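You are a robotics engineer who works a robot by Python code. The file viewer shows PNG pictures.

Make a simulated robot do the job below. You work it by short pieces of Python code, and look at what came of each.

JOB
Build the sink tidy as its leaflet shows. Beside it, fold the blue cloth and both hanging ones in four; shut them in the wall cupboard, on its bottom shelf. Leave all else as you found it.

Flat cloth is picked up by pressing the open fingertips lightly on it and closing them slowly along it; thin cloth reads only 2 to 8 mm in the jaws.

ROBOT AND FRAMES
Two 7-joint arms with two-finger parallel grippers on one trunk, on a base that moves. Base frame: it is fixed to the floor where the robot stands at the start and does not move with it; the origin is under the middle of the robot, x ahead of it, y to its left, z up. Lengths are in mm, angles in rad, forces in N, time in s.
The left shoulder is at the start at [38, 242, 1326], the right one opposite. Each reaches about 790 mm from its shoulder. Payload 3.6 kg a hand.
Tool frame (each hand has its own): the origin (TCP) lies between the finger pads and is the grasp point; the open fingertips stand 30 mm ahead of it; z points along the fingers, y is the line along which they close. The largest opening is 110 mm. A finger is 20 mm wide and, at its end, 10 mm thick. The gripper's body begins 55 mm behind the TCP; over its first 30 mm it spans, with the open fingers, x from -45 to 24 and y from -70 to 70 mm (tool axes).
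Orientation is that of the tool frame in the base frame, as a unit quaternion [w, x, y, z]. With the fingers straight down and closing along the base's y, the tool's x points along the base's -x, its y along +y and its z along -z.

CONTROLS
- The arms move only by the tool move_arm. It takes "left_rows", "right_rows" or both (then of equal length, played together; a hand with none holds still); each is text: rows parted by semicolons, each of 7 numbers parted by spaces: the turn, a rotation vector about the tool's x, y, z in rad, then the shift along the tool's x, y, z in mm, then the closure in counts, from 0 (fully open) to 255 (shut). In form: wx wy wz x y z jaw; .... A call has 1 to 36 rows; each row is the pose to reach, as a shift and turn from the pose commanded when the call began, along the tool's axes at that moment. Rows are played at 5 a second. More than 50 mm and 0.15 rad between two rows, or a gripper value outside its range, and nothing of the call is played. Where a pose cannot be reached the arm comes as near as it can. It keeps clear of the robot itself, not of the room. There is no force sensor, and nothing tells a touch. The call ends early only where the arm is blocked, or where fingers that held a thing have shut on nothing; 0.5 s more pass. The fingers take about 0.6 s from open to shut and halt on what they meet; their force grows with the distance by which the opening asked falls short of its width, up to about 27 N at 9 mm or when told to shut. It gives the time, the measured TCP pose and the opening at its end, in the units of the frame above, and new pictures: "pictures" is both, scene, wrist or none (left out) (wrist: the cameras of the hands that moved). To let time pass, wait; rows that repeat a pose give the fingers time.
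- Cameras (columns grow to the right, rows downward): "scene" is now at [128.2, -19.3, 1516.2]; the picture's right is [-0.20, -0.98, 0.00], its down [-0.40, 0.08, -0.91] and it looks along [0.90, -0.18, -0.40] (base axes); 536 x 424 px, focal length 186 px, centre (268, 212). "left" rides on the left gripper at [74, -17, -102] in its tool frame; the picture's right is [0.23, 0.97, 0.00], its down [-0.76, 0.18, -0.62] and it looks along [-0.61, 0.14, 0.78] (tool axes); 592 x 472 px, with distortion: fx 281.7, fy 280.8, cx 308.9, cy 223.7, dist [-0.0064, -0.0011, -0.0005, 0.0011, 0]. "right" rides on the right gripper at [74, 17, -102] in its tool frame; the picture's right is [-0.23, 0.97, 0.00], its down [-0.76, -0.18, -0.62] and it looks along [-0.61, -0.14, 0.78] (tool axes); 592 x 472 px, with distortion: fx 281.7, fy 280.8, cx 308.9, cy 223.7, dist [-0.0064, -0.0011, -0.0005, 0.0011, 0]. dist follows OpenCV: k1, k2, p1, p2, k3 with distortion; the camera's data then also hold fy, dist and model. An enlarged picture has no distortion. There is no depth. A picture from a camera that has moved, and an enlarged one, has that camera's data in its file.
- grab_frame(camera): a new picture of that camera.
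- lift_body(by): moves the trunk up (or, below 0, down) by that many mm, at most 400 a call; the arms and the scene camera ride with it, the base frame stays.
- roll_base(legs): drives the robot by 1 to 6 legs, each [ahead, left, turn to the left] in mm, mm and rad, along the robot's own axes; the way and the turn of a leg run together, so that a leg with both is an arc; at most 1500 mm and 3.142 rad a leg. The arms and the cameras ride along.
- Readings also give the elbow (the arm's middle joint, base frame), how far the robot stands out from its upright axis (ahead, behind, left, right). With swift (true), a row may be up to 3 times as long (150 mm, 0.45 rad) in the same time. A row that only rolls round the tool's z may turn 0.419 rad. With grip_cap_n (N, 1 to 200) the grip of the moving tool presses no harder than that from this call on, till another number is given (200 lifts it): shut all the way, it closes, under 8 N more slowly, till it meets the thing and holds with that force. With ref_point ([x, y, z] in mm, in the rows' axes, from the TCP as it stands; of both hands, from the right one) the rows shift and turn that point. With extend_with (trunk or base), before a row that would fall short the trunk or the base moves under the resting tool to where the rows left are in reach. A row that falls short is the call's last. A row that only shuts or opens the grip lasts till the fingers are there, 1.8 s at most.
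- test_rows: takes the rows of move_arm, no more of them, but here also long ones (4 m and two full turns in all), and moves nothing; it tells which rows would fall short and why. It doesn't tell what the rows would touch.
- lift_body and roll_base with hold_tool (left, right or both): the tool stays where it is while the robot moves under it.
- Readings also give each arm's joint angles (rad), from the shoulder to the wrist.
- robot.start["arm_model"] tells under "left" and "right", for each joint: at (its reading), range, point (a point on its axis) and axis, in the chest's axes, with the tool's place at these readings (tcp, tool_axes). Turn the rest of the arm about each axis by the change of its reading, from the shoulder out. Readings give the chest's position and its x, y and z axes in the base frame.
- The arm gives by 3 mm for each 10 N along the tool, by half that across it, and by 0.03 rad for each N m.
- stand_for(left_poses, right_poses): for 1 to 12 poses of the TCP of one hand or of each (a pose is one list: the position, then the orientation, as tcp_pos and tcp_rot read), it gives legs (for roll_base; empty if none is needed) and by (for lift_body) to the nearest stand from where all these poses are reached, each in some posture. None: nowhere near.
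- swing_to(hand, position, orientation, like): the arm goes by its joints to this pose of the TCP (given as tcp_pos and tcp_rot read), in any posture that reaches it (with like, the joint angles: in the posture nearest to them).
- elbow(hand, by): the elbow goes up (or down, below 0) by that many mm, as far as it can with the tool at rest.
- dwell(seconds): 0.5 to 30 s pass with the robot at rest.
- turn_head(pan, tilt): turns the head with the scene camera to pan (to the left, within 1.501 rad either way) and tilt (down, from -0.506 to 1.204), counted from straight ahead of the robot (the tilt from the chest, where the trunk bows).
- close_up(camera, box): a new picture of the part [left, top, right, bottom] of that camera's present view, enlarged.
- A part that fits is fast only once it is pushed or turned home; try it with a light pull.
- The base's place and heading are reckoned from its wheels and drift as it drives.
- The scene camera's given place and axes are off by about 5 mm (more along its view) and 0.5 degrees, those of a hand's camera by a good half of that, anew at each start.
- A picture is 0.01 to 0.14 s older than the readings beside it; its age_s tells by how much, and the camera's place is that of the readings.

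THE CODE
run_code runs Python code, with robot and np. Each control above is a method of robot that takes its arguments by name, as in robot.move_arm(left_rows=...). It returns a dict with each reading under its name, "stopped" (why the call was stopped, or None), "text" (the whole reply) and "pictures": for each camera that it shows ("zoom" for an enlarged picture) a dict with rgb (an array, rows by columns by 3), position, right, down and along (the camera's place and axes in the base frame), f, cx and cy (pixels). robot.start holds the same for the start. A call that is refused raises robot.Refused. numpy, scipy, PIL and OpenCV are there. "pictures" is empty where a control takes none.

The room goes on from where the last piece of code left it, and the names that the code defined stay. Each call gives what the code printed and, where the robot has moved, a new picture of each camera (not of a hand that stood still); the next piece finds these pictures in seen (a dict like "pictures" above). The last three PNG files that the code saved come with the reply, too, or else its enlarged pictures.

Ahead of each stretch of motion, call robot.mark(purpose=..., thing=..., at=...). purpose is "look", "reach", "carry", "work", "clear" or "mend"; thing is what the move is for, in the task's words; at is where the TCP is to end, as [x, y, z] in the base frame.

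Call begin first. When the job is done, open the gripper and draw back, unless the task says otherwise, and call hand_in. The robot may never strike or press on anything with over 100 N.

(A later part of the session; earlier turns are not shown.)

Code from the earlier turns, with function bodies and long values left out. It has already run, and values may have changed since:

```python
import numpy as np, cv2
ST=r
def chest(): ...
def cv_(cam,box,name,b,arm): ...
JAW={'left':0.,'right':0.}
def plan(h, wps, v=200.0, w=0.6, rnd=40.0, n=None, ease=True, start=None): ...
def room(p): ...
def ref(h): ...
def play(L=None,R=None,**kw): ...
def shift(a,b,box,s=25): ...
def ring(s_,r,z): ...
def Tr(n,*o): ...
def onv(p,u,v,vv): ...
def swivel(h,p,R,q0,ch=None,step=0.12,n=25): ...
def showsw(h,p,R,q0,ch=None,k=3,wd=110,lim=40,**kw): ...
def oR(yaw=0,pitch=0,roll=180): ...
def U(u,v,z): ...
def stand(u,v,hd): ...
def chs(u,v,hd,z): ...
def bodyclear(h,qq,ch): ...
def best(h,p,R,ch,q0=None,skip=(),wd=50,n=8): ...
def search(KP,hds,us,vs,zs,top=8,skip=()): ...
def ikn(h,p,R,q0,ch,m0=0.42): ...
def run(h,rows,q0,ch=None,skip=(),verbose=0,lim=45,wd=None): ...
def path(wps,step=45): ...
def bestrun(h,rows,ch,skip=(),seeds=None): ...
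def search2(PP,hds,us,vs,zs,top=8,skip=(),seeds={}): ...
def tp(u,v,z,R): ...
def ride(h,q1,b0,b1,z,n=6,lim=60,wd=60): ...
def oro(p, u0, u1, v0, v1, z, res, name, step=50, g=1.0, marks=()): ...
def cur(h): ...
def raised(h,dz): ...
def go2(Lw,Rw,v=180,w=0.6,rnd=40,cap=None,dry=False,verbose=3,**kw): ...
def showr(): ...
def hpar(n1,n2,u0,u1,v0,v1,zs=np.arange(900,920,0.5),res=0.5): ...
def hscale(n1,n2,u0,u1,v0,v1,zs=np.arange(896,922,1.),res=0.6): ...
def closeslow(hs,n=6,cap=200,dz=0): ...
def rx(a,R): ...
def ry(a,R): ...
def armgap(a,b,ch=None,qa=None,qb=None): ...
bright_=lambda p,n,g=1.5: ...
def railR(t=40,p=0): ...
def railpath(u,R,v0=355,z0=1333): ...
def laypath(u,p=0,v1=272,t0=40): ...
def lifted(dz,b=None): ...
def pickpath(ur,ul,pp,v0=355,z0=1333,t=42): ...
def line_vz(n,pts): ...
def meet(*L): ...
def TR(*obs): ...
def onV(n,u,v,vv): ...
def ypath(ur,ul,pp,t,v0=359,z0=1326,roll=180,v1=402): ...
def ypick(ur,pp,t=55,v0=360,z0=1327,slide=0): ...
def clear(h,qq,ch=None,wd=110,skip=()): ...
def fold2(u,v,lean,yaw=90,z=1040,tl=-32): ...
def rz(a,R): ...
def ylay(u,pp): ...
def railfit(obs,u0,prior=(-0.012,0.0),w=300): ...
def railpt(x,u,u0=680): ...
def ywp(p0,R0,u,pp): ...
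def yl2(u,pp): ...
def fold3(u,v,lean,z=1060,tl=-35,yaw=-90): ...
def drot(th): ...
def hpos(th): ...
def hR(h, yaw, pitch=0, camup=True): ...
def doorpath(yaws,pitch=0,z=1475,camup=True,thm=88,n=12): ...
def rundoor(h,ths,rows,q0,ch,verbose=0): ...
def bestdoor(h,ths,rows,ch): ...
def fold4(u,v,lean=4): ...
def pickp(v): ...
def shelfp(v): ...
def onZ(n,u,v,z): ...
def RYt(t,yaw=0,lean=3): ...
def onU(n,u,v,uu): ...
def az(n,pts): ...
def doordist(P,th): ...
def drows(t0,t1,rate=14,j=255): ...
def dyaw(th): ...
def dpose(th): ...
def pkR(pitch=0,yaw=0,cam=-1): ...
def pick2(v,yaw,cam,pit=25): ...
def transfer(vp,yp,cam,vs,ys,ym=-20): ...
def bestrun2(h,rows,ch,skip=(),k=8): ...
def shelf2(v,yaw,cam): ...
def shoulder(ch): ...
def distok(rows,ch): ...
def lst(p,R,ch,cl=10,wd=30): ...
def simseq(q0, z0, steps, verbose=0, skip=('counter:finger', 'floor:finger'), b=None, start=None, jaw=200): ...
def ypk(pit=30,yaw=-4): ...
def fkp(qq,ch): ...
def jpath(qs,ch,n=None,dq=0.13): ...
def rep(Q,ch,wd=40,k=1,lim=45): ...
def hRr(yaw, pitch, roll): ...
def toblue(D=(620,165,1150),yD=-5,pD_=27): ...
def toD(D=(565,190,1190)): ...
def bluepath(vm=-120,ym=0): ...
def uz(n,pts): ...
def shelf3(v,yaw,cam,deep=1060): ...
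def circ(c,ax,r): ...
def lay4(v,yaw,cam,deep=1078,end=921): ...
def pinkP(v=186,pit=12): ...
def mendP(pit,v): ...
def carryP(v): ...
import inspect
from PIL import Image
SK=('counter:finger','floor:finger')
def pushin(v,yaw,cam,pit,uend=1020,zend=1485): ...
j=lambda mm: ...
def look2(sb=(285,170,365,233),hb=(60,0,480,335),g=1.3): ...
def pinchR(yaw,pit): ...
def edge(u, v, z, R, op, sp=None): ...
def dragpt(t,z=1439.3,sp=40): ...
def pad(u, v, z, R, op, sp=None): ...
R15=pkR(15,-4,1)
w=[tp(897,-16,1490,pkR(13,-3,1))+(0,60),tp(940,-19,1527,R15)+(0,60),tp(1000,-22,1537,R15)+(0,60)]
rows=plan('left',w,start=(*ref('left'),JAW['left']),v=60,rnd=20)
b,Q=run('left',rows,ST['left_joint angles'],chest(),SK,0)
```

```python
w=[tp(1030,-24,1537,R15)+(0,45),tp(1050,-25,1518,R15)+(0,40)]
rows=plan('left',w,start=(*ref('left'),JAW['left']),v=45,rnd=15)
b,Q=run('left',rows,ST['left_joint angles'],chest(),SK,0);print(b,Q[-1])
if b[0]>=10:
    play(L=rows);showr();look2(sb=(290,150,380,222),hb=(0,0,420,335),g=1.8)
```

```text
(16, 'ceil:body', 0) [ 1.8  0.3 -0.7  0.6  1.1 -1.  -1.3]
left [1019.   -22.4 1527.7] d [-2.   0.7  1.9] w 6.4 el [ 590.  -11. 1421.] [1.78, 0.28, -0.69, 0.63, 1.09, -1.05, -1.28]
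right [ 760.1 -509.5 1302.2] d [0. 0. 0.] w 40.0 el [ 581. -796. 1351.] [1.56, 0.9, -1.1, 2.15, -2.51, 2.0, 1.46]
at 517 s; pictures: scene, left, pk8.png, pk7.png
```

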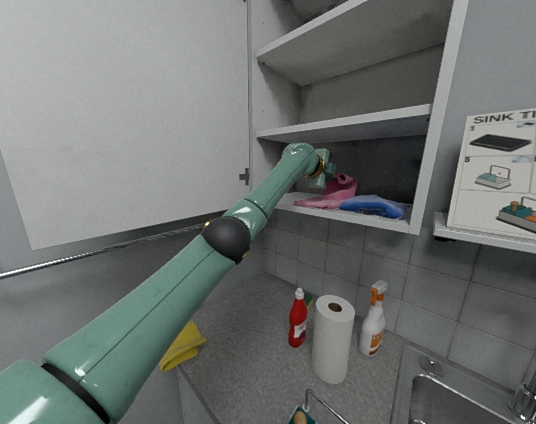

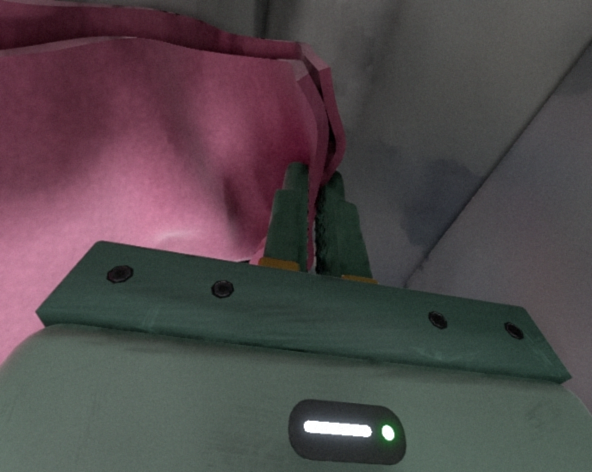

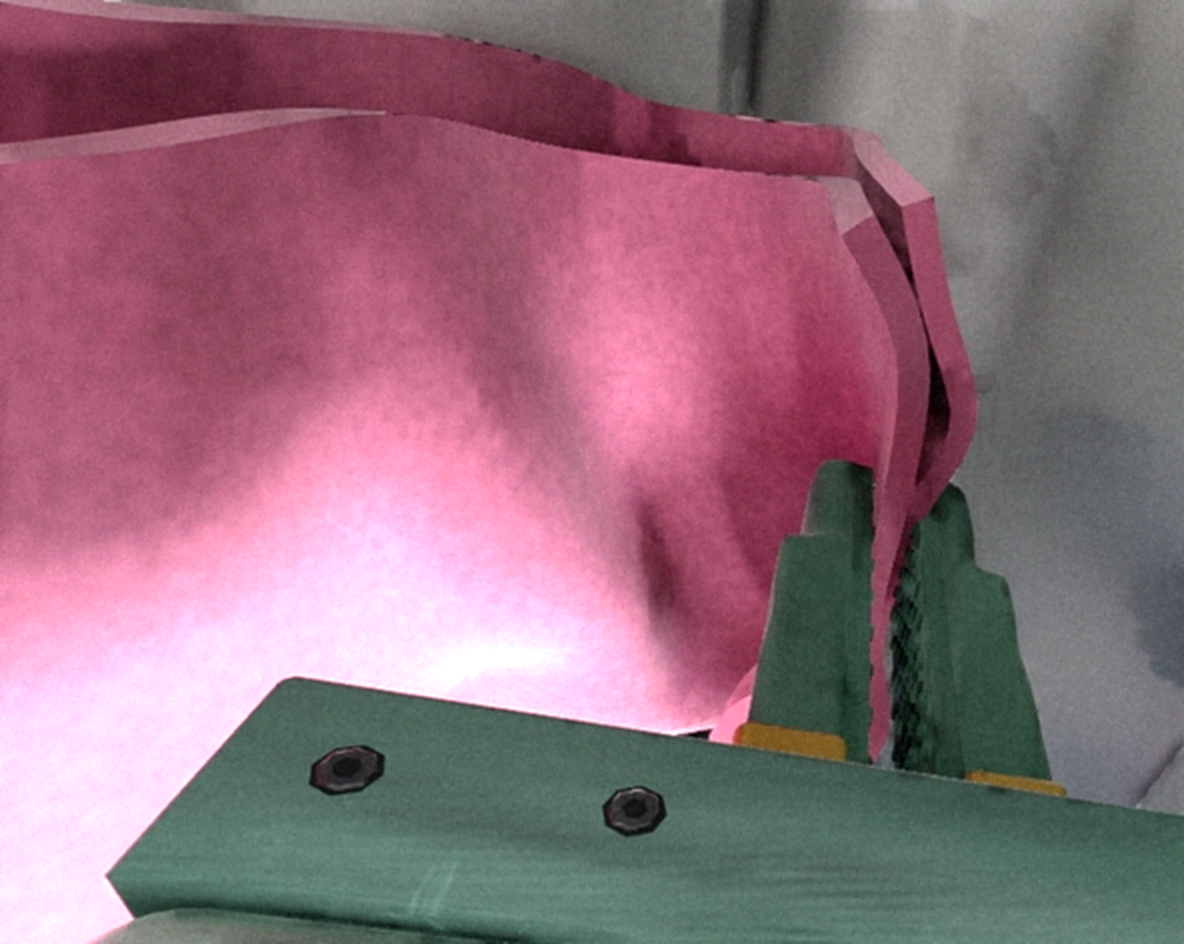

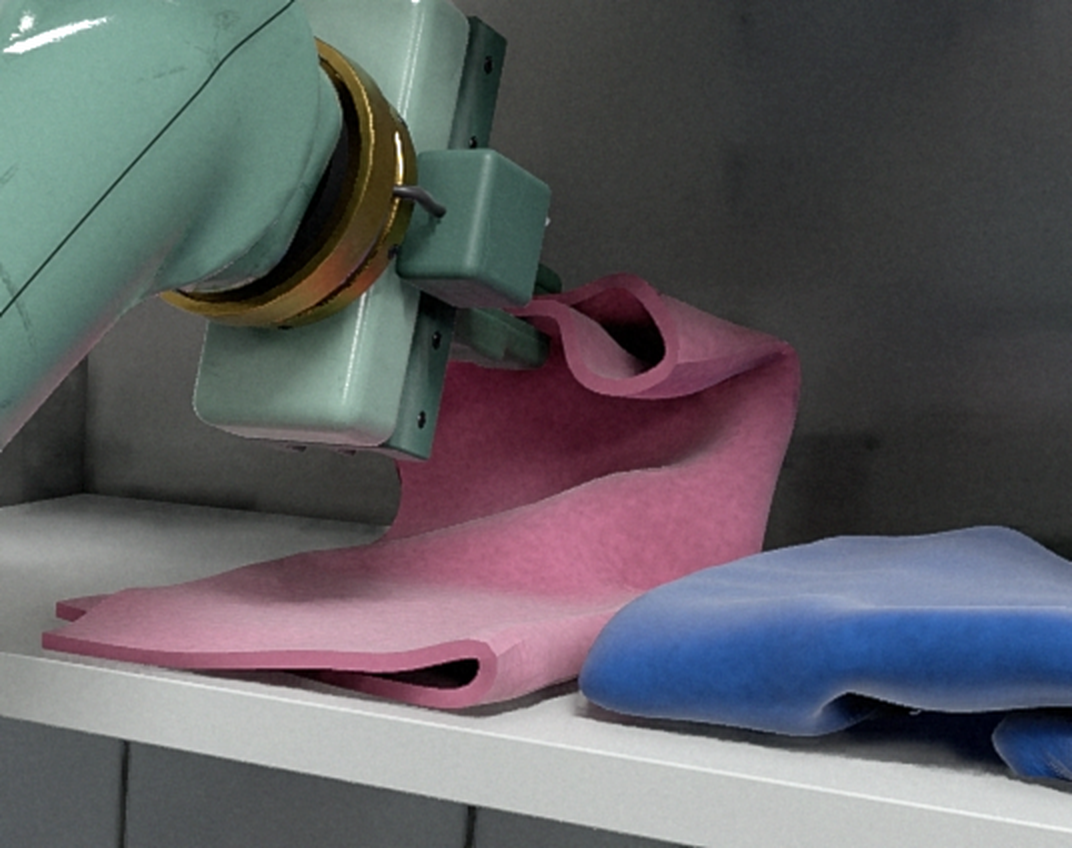

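```python
w=[tp(1044,-18,1497,pkR(21,-2,1))+(0,40),tp(1020,-17,1488,pkR(24,-2,1))+(0,40),tp(975,-17,1480,pkR(22,-3,1))+(0,45)]
rows=plan('left',w,start=(*ref('left'),JAW['left']),v=45,rnd=10)
b,Q=run('left',rows,ST['left_joint angles'],chest(),SK,0);print(b,min(x[3] for x in Q))
if b[0]>=10:
    play(L=rows);showr();look2(sb=(285,160,370,228),hb=(0,0,420,335),g=1.6)
```

```text
(14, 'floor:body', 10) 0.5987543412626523
off left [-2.1  0.6  2.2] 0.004
left [ 945.1  -15.1 1493.4] d [-2.1  0.6  2.2] w 6.4 el [ 569.   55. 1364.] [1.58, 0.5, -0.66, 1.23, 1.2, -1.48, -0.88]
right [ 760.  -509.6 1302.2] d [0. 0. 0.] w 40.0 el [ 581. -796. 1351.] [1.56, 0.9, -1.1, 2.15, -2.51, 2.0, 1.46]
at 520 s; pictures: scene, left, pk8.png, pk7.png
```

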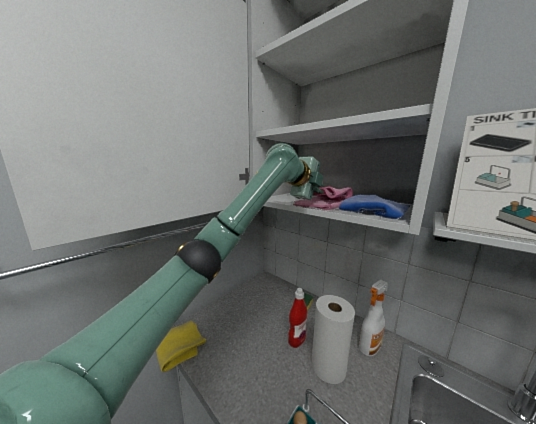

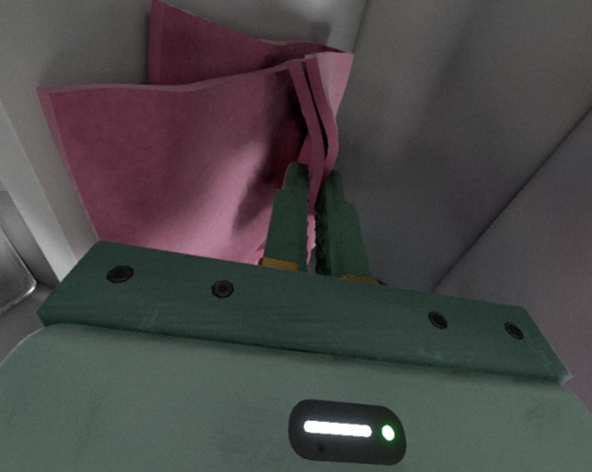

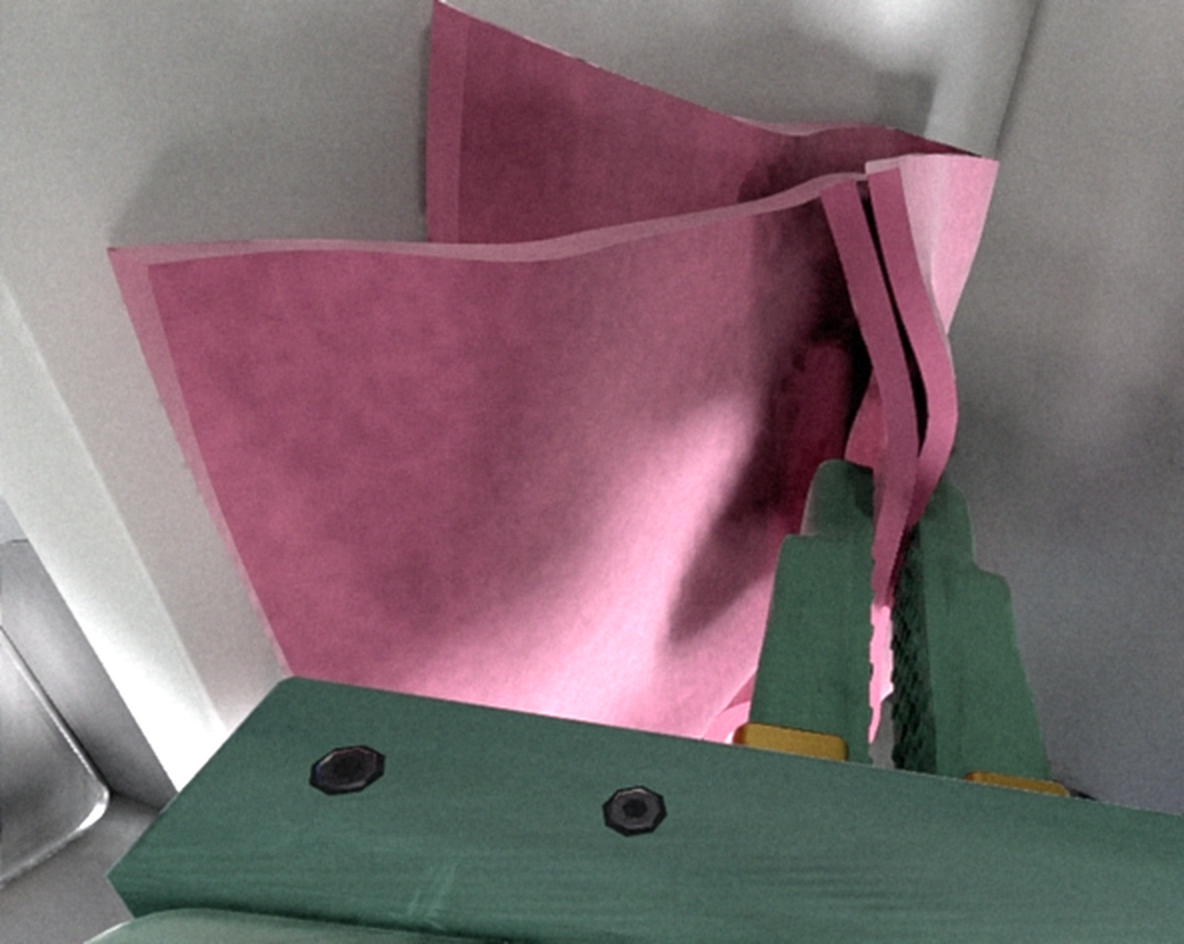

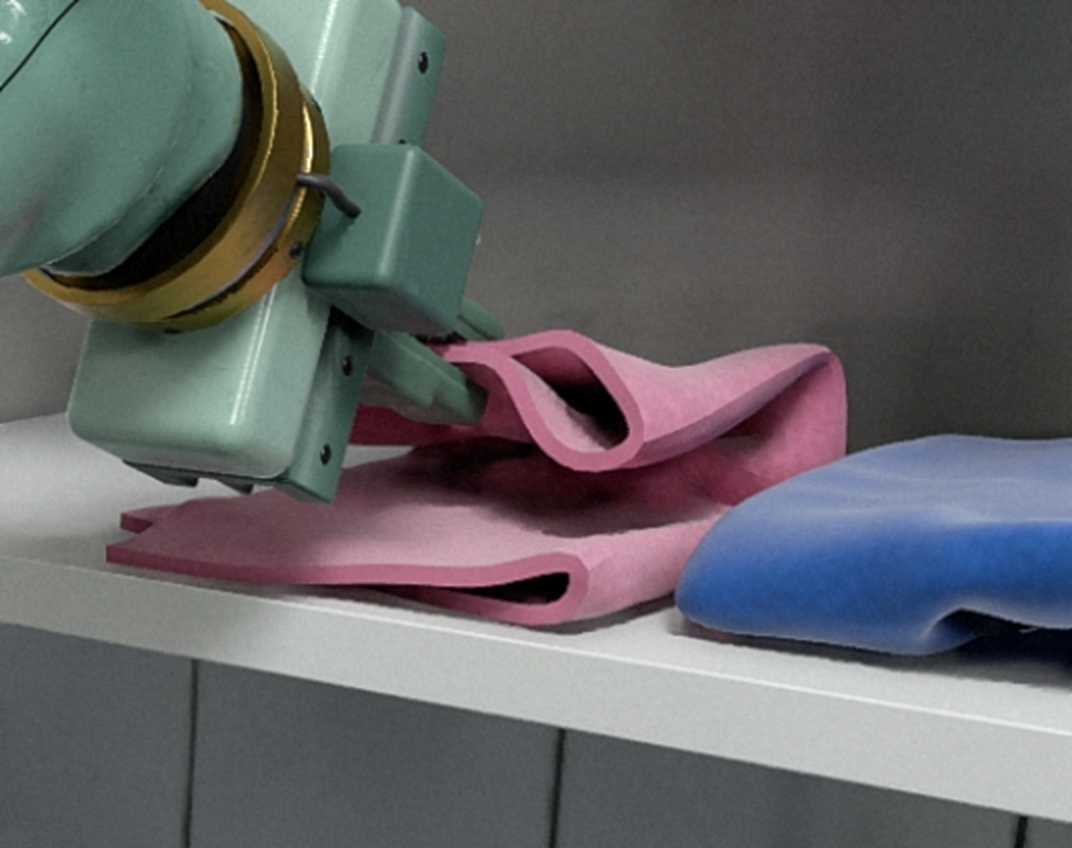

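```python
print('3rd',TR(('pk7',107,560),('pk8',110,248)),'4th',TR(('pk7',121,526),('pk8',435,2)))
w=[tp(950,-16,1472,pkR(18,-3,1))+(0,40),tp(930,-15,1459,pkR(14,-3,1))+(0,30)]
rows=plan('left',w,start=(*ref('left'),JAW['left']),v=40,rnd=10)
b,Q=run('left',rows,ST['left_joint angles'],chest(),SK,0);print(b)
if b[0]>=10:
    play(L=rows);showr();look2(sb=(285,170,365,233),hb=(60,0,480,335),g=1.4)
```

```text
3rd (array([ 888.4,   34.2, 1436.4]), array([0.7, 0.7])) 4th (array([ 922.4,   51.7, 1438.1]), array([0.7, 0.7]))
(16, 'floor:body', 0)
left [ 899.3  -13.4 1467.9] d [-1.6  0.2  1.6] w 6.4 el [ 535.   99. 1311.] [1.37, 0.67, -0.61, 1.62, 1.1, -1.4, -0.73]
right [ 760.1 -509.6 1302.2] d [0. 0. 0.] w 40.0 el [ 581. -796. 1351.] [1.56, 0.9, -1.1, 2.15, -2.51, 2.0, 1.46]
at 522 s; pictures: scene, left, pk8.png, pk7.png
```

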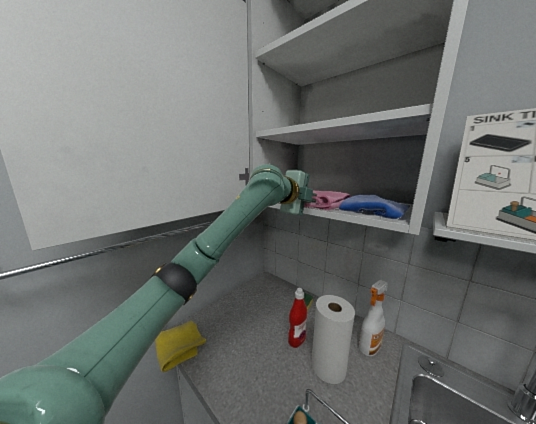

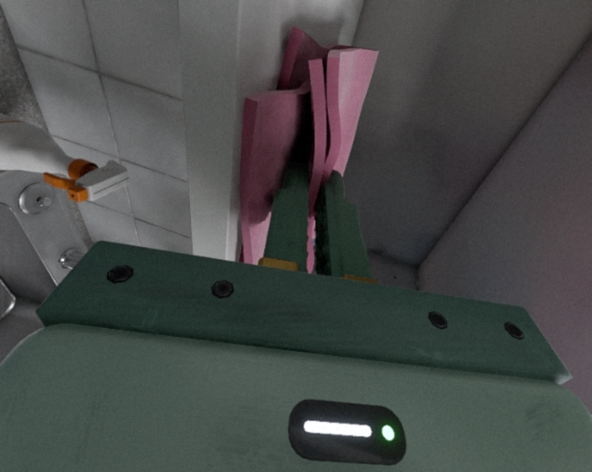

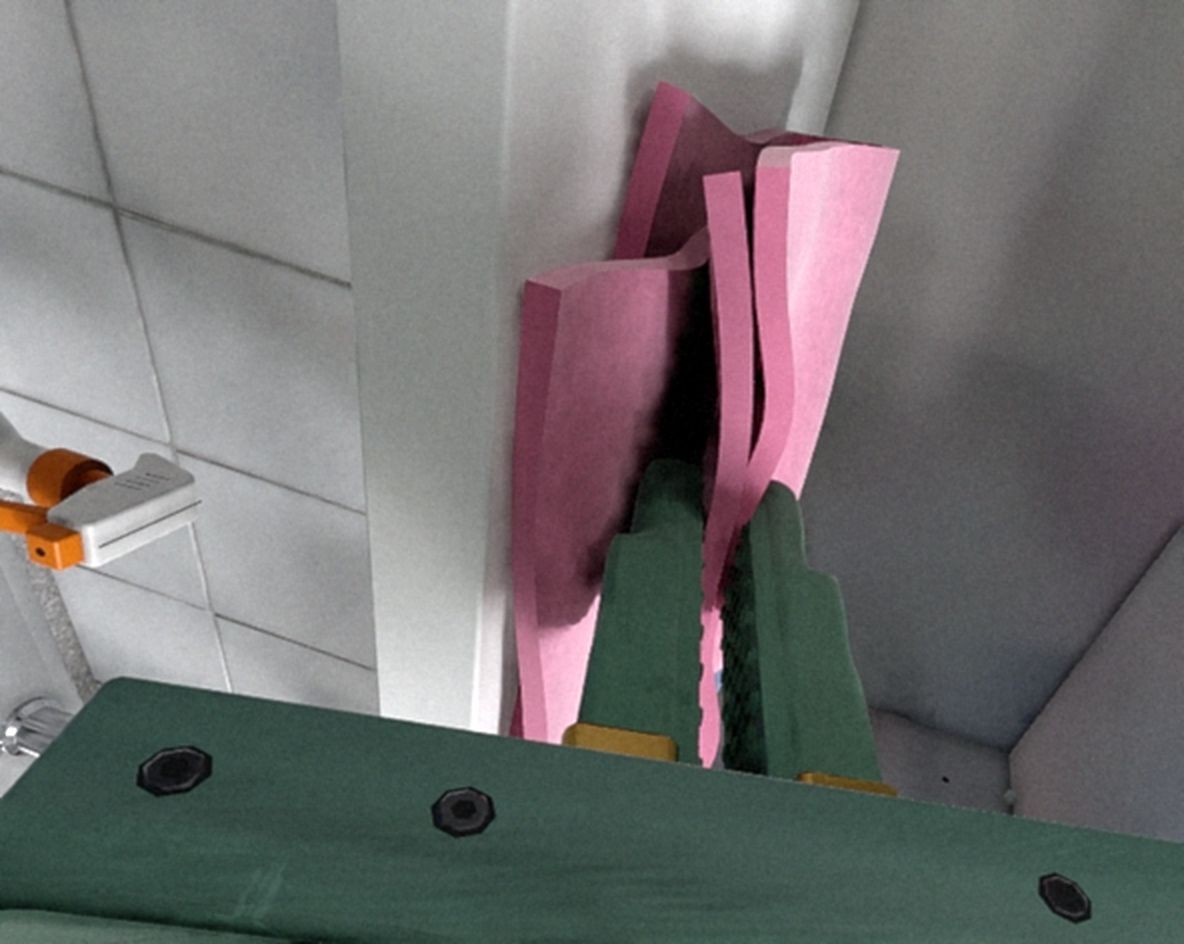

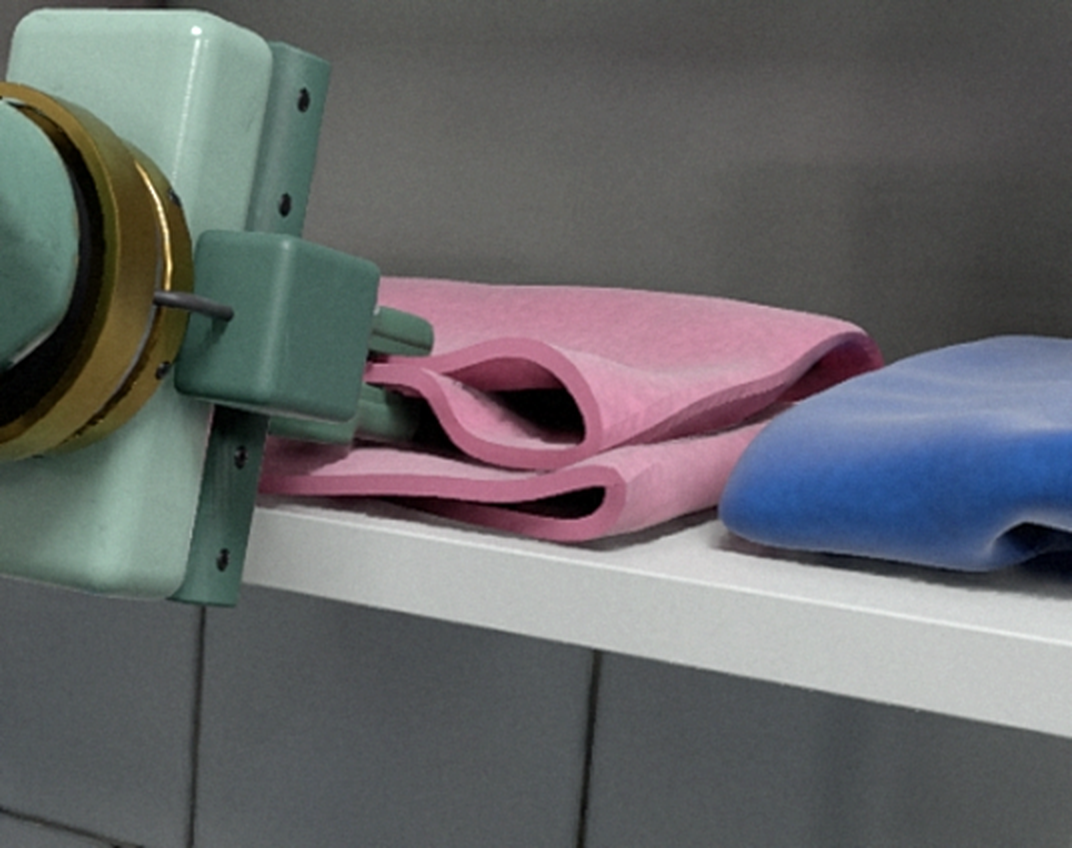

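```python
R14=pkR(14,-3,1)
w=[pad(929,-15,1456.5,R14,22,25),pad(890,-14,1459,R14,22,45),pad(850,-18,1462,R14,22,70)]
rows=plan('left',w,start=(*ref('left'),JAW['left']),v=40,rnd=2)
b,Q=run('left',rows,ST['left_joint angles'],chest(),SK,0);print(b,[round(r[2]) for r in rows])
if b[0]>=10:
    robot.mark(purpose='clear',thing='pink cloth',at=[float(x) for x in w[-1][0]])
    play(L=rows);showr();look2(sb=(285,170,365,233),hb=(100,0,520,335),g=1.3)
```

```text
(40, 'floor:body', 0) [248, 225, 204, 204, 204, 204, 204, 204, 204, 204, 204]
left [ 821.8  -16.7 1481.1] d [-1.8  0.1  1.2] w 22.0 el [ 500.  134. 1315.] [1.35, 0.83, -0.57, 1.92, 1.25, -1.58, -0.52]
right [ 760.  -509.6 1302.2] d [0. 0. 0.] w 40.0 el [ 581. -796. 1351.] [1.56, 0.9, -1.1, 2.15, -2.51, 2.0, 1.46]
at 525 s; pictures: scene, left, pk8.png, pk7.png
```

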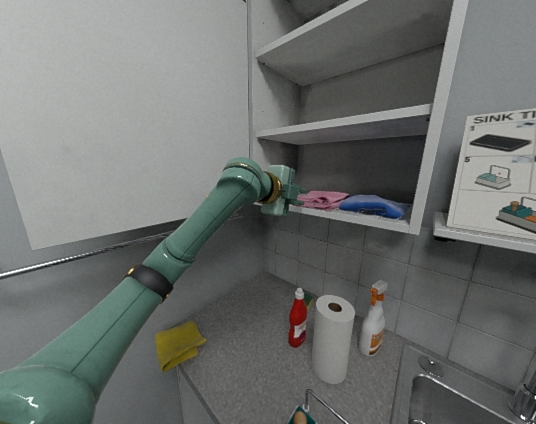

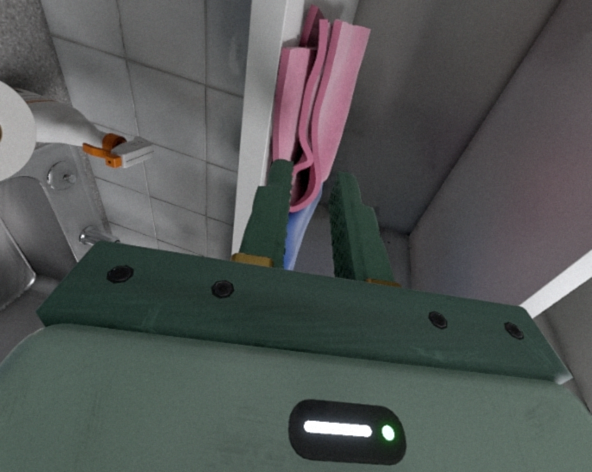

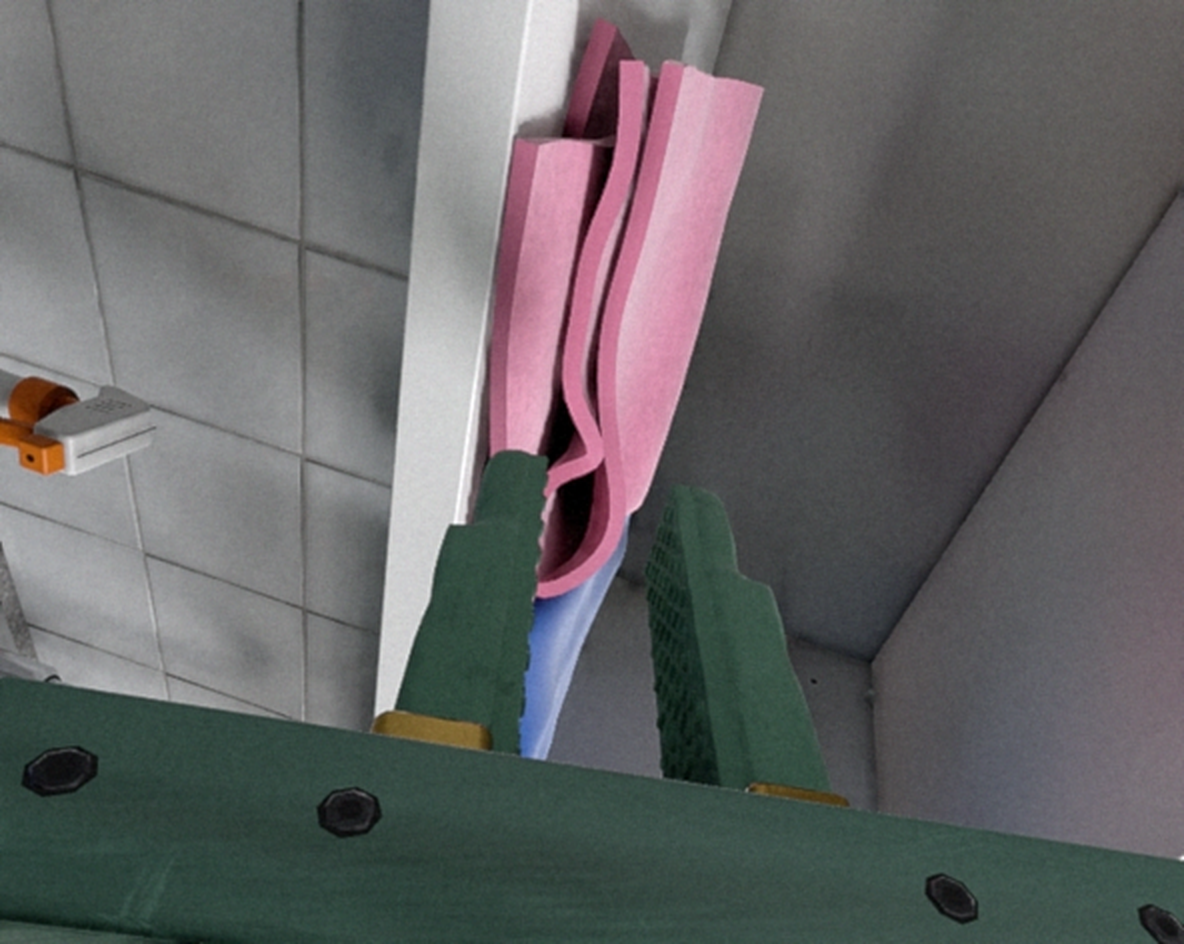

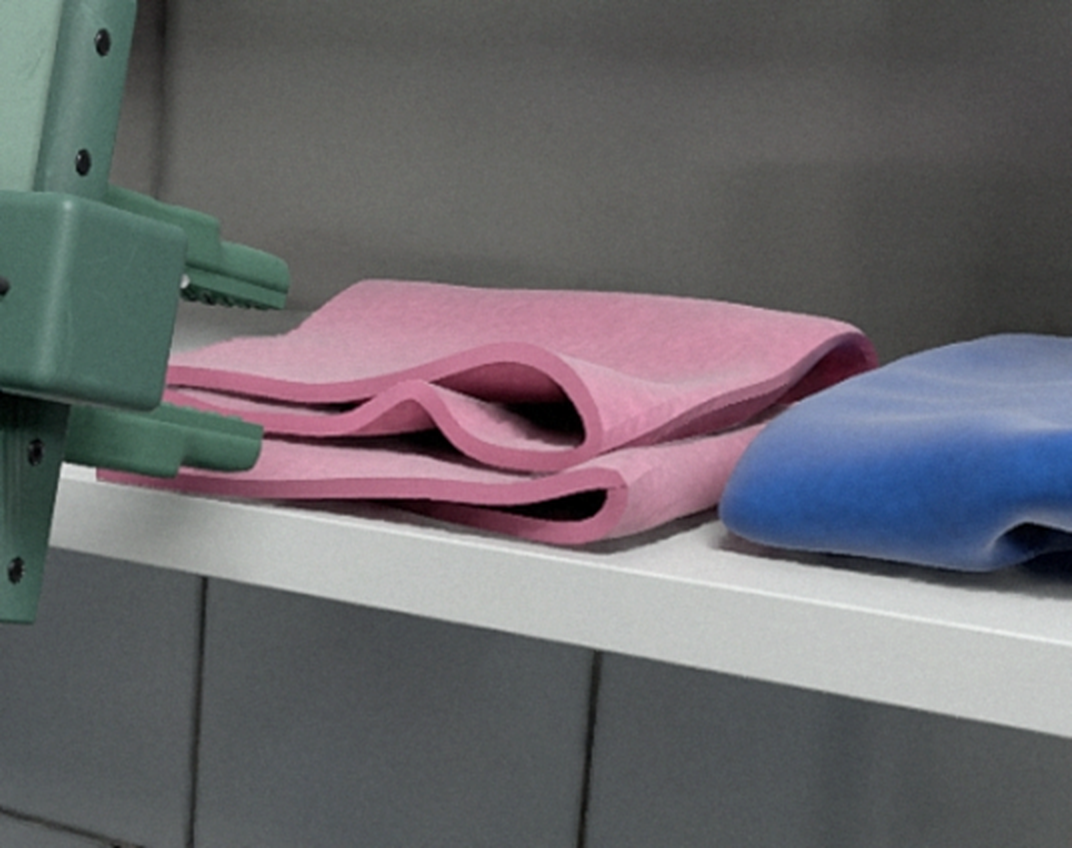

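```python
print('3rd',TR(('pk7',98,478),('pk8',517,138)))
print('shelf edge',onZ('pk8',517,100,1435.7),onZ('pk8',490,300,1435.7),onZ('pk8',468,480,1435.7),onZ('pk7',300,517,1435.7))
print('3rd edge',onZ('pk8',517,138,1435.7),onZ('pk8',493,300,1435.7),onZ('pk8',490,440,1437),onZ('pk7',570,543,1435.5))
print('4th',onZ('pk8',598,20,1436.5),'2nd',onV('pk8',630,62,46),'top',onV('pk8',672,62,45))
print('spine',TR(('pk7',360,280),('pk8',763,88)),TR(('pk7',850,322),('pk8',635,510)))
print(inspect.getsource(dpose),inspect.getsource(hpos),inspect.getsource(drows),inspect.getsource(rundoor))
```

```text
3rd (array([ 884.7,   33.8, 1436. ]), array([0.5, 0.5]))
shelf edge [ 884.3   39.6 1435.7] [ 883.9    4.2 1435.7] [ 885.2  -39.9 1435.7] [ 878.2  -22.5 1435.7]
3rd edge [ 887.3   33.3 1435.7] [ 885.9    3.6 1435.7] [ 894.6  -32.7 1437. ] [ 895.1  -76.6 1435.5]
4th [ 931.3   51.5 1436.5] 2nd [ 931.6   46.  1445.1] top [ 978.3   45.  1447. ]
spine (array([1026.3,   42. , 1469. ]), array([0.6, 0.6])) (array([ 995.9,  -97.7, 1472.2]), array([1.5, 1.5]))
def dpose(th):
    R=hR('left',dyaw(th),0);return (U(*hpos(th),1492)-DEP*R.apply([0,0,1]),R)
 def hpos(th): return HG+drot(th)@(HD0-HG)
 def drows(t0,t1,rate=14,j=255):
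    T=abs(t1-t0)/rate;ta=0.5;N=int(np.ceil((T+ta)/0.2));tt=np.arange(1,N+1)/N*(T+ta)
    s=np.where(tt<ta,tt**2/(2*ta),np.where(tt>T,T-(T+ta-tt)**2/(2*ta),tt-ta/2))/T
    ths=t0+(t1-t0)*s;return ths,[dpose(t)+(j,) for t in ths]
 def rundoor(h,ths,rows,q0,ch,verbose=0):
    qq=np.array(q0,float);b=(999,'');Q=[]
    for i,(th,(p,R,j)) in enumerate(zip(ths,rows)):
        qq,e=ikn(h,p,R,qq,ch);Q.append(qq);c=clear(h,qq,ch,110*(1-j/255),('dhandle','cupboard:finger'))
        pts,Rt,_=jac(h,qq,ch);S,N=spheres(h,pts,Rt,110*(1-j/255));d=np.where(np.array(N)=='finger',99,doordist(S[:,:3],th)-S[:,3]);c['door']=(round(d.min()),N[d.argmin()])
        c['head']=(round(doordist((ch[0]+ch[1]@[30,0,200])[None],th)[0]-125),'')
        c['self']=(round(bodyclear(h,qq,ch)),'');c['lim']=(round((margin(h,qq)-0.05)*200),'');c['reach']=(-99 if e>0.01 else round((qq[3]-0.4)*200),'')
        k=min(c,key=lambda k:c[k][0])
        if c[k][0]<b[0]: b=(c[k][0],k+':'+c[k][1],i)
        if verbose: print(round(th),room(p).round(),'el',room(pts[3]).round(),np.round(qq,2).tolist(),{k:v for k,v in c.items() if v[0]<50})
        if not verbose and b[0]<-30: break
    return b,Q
at 525 s; pictures: none, as the robot has not moved
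```

```python
R16=pkR(16,0,1)
w=[edge(868,8,1437,R16,22,60),edge(880,12,1434.6,R16,22,35),edge(904,12,1434.6,R16,22,25)]
rows=plan('left',w,start=(*ref('left'),JAW['left']),v=50,rnd=3)
b,Q=run('left',rows,ST['left_joint angles'],chest(),SK,0);print(b)
print([room(r[0]+r[1].apply([0,-21,30])).round(1).tolist() for r in rows])
```

```text
(43, 'door:fore', 0)
[[849.2, -15.8, 1451.1], [854.0, -9.7, 1447.5], [860.7, -1.3, 1442.5], [867.3, 7.0, 1437.6], [873.7, 9.9, 1435.9], [879.8, 11.8, 1434.7], [884.8, 12.0, 1434.6], [889.6, 12.0, 1434.6], [894.5, 12.0, 1434.6], [899.3, 12.0, 1434.6], [902.8, 12.0, 1434.6], [904.0, 12.0, 1434.6]]
at 525 s; pictures: none, as the robot has not moved
```

```python
w=[edge(868,8,1439,R16,22,60),edge(880,12,1436.3,R16,22,35),edge(905,12,1435.8,R16,22,25)]
rows=plan('left',w,start=(*ref('left'),JAW['left']),v=50,rnd=3)
robot.mark(purpose='work',thing='pink cloth',at=[float(x) for x in w[-1][0]])
play(L=rows);showr();look2(sb=(285,170,365,233),hb=(100,0,520,335),g=1.3)
```

```text
off left [-2.3  0.8  2. ] 0.006
left [ 879.6   12.6 1466.3] d [-2.3  0.8  2. ] w 22.0 el [ 520.  116. 1314.] [1.37, 0.75, -0.6, 1.67, 1.15, -1.48, -0.67]
right [ 759.7 -509.5 1302.3] d [0. 0. 0.] w 40.0 el [ 581. -796. 1351.] [1.56, 0.9, -1.1, 2.15, -2.51, 2.0, 1.46]
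at 528 s; pictures: scene, left, pk8.png, pk7.png
```

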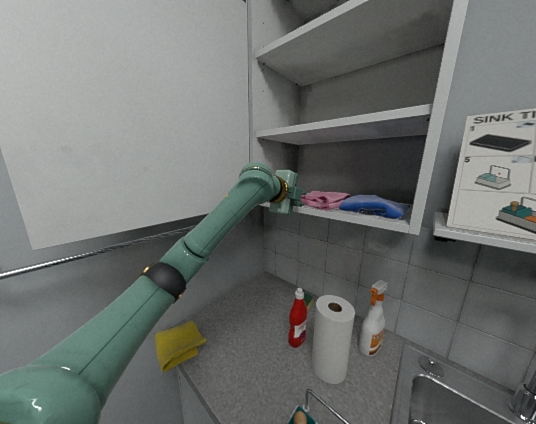

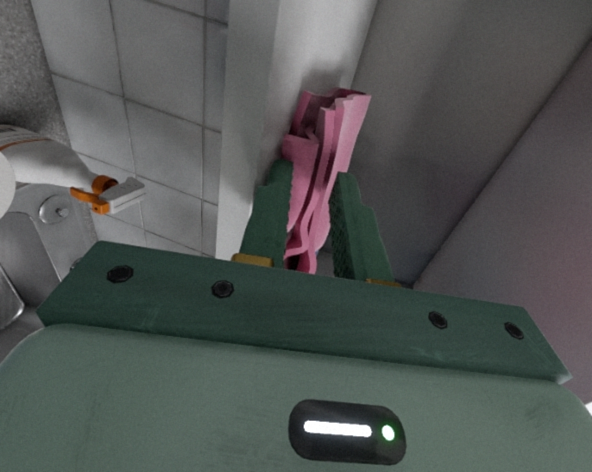

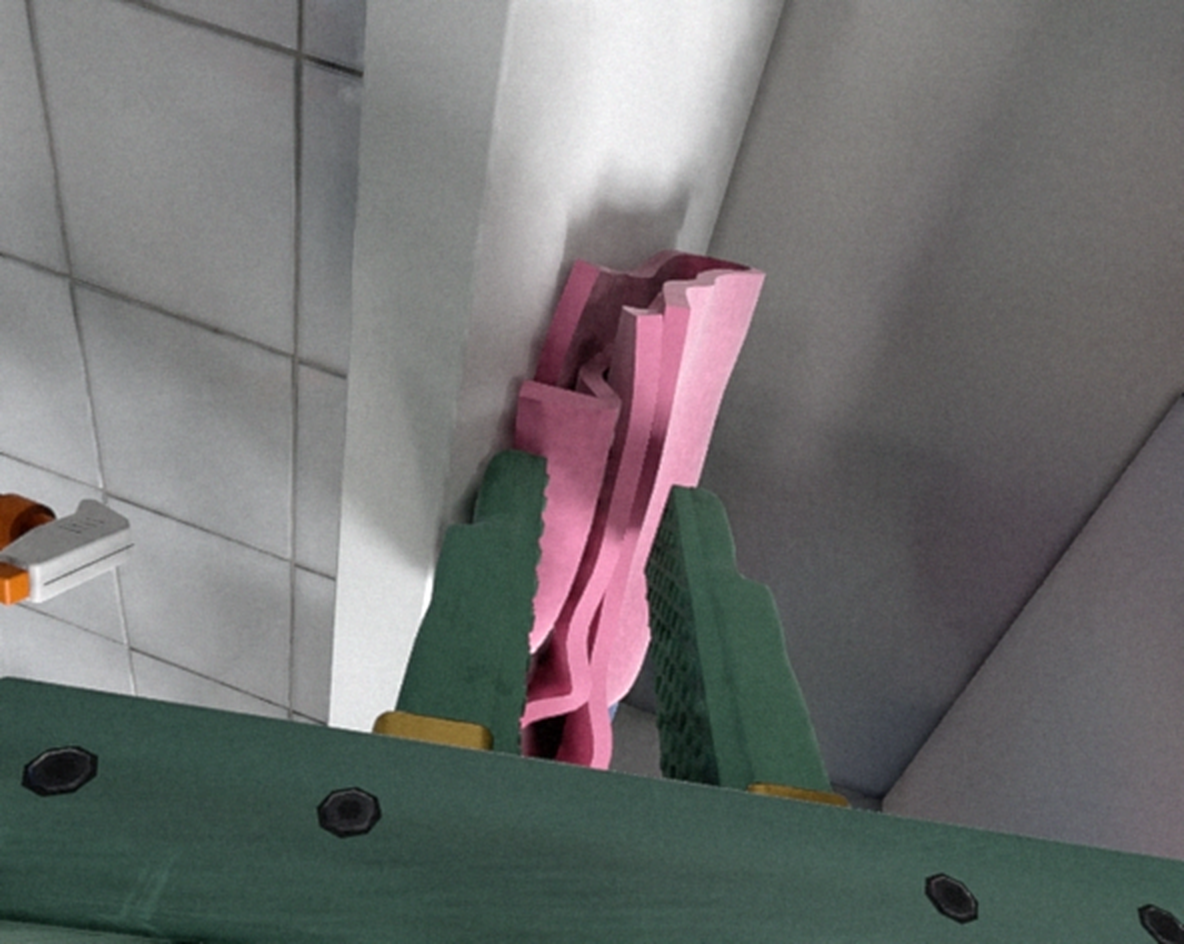

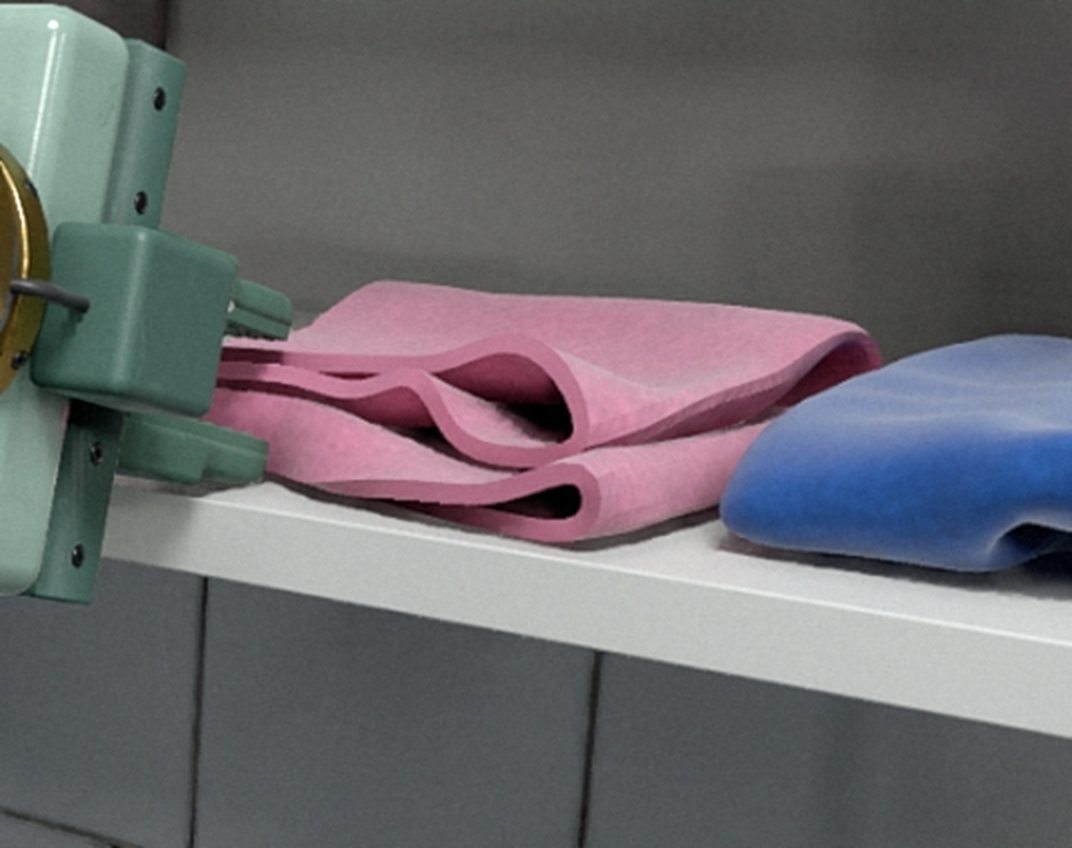

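```python
R10=pkR(10,0,1)
w=[edge(868,8,1439,R16,22,50),pad(850,-60,1452,pkR(13,0,1),34,110),pad(858,-172,1450,R10,46,110)]
rows=plan('left',w,start=(*ref('left'),JAW['left']),v=100,rnd=15)
b,Q=run('left',rows,ST['left_joint angles'],chest(),SK,0);print(b,np.round(Q[-1],2))
if b[0]>=10:
    robot.mark(purpose='mend',thing='blue cloth',at=[float(x) for x in w[-1][0]])
    play(L=rows);showr();look2(sb=(335,180,415,243),hb=(100,0,520,335),g=1.5)
    p=cv_('scene',(285,170,365,233),'pkF',10,None);Image.fromarray(np.clip(p['rgb']*1.15,0,255).astype(np.uint8)).resize((1072,848),Image.LANCZOS).save('pkF.png')
```

```text
(45, 'door:fore', 4) [ 1.4  0.5 -0.8  1.9  1.  -1.9 -0.1]
left [ 830.8 -172.  1479.3] d [-1.6  0.1  1.4] w 47.1 el [ 579.   36. 1322.] [1.44, 0.44, -0.79, 1.96, 0.98, -1.91, -0.11]
right [ 759.9 -509.6 1302.2] d [0. 0. 0.] w 40.0 el [ 581. -796. 1352.] [1.55, 0.91, -1.1, 2.15, -2.51, 2.0, 1.46]
at 531 s; pictures: scene, left, pk8.png, pk7.png, pkF.png
```

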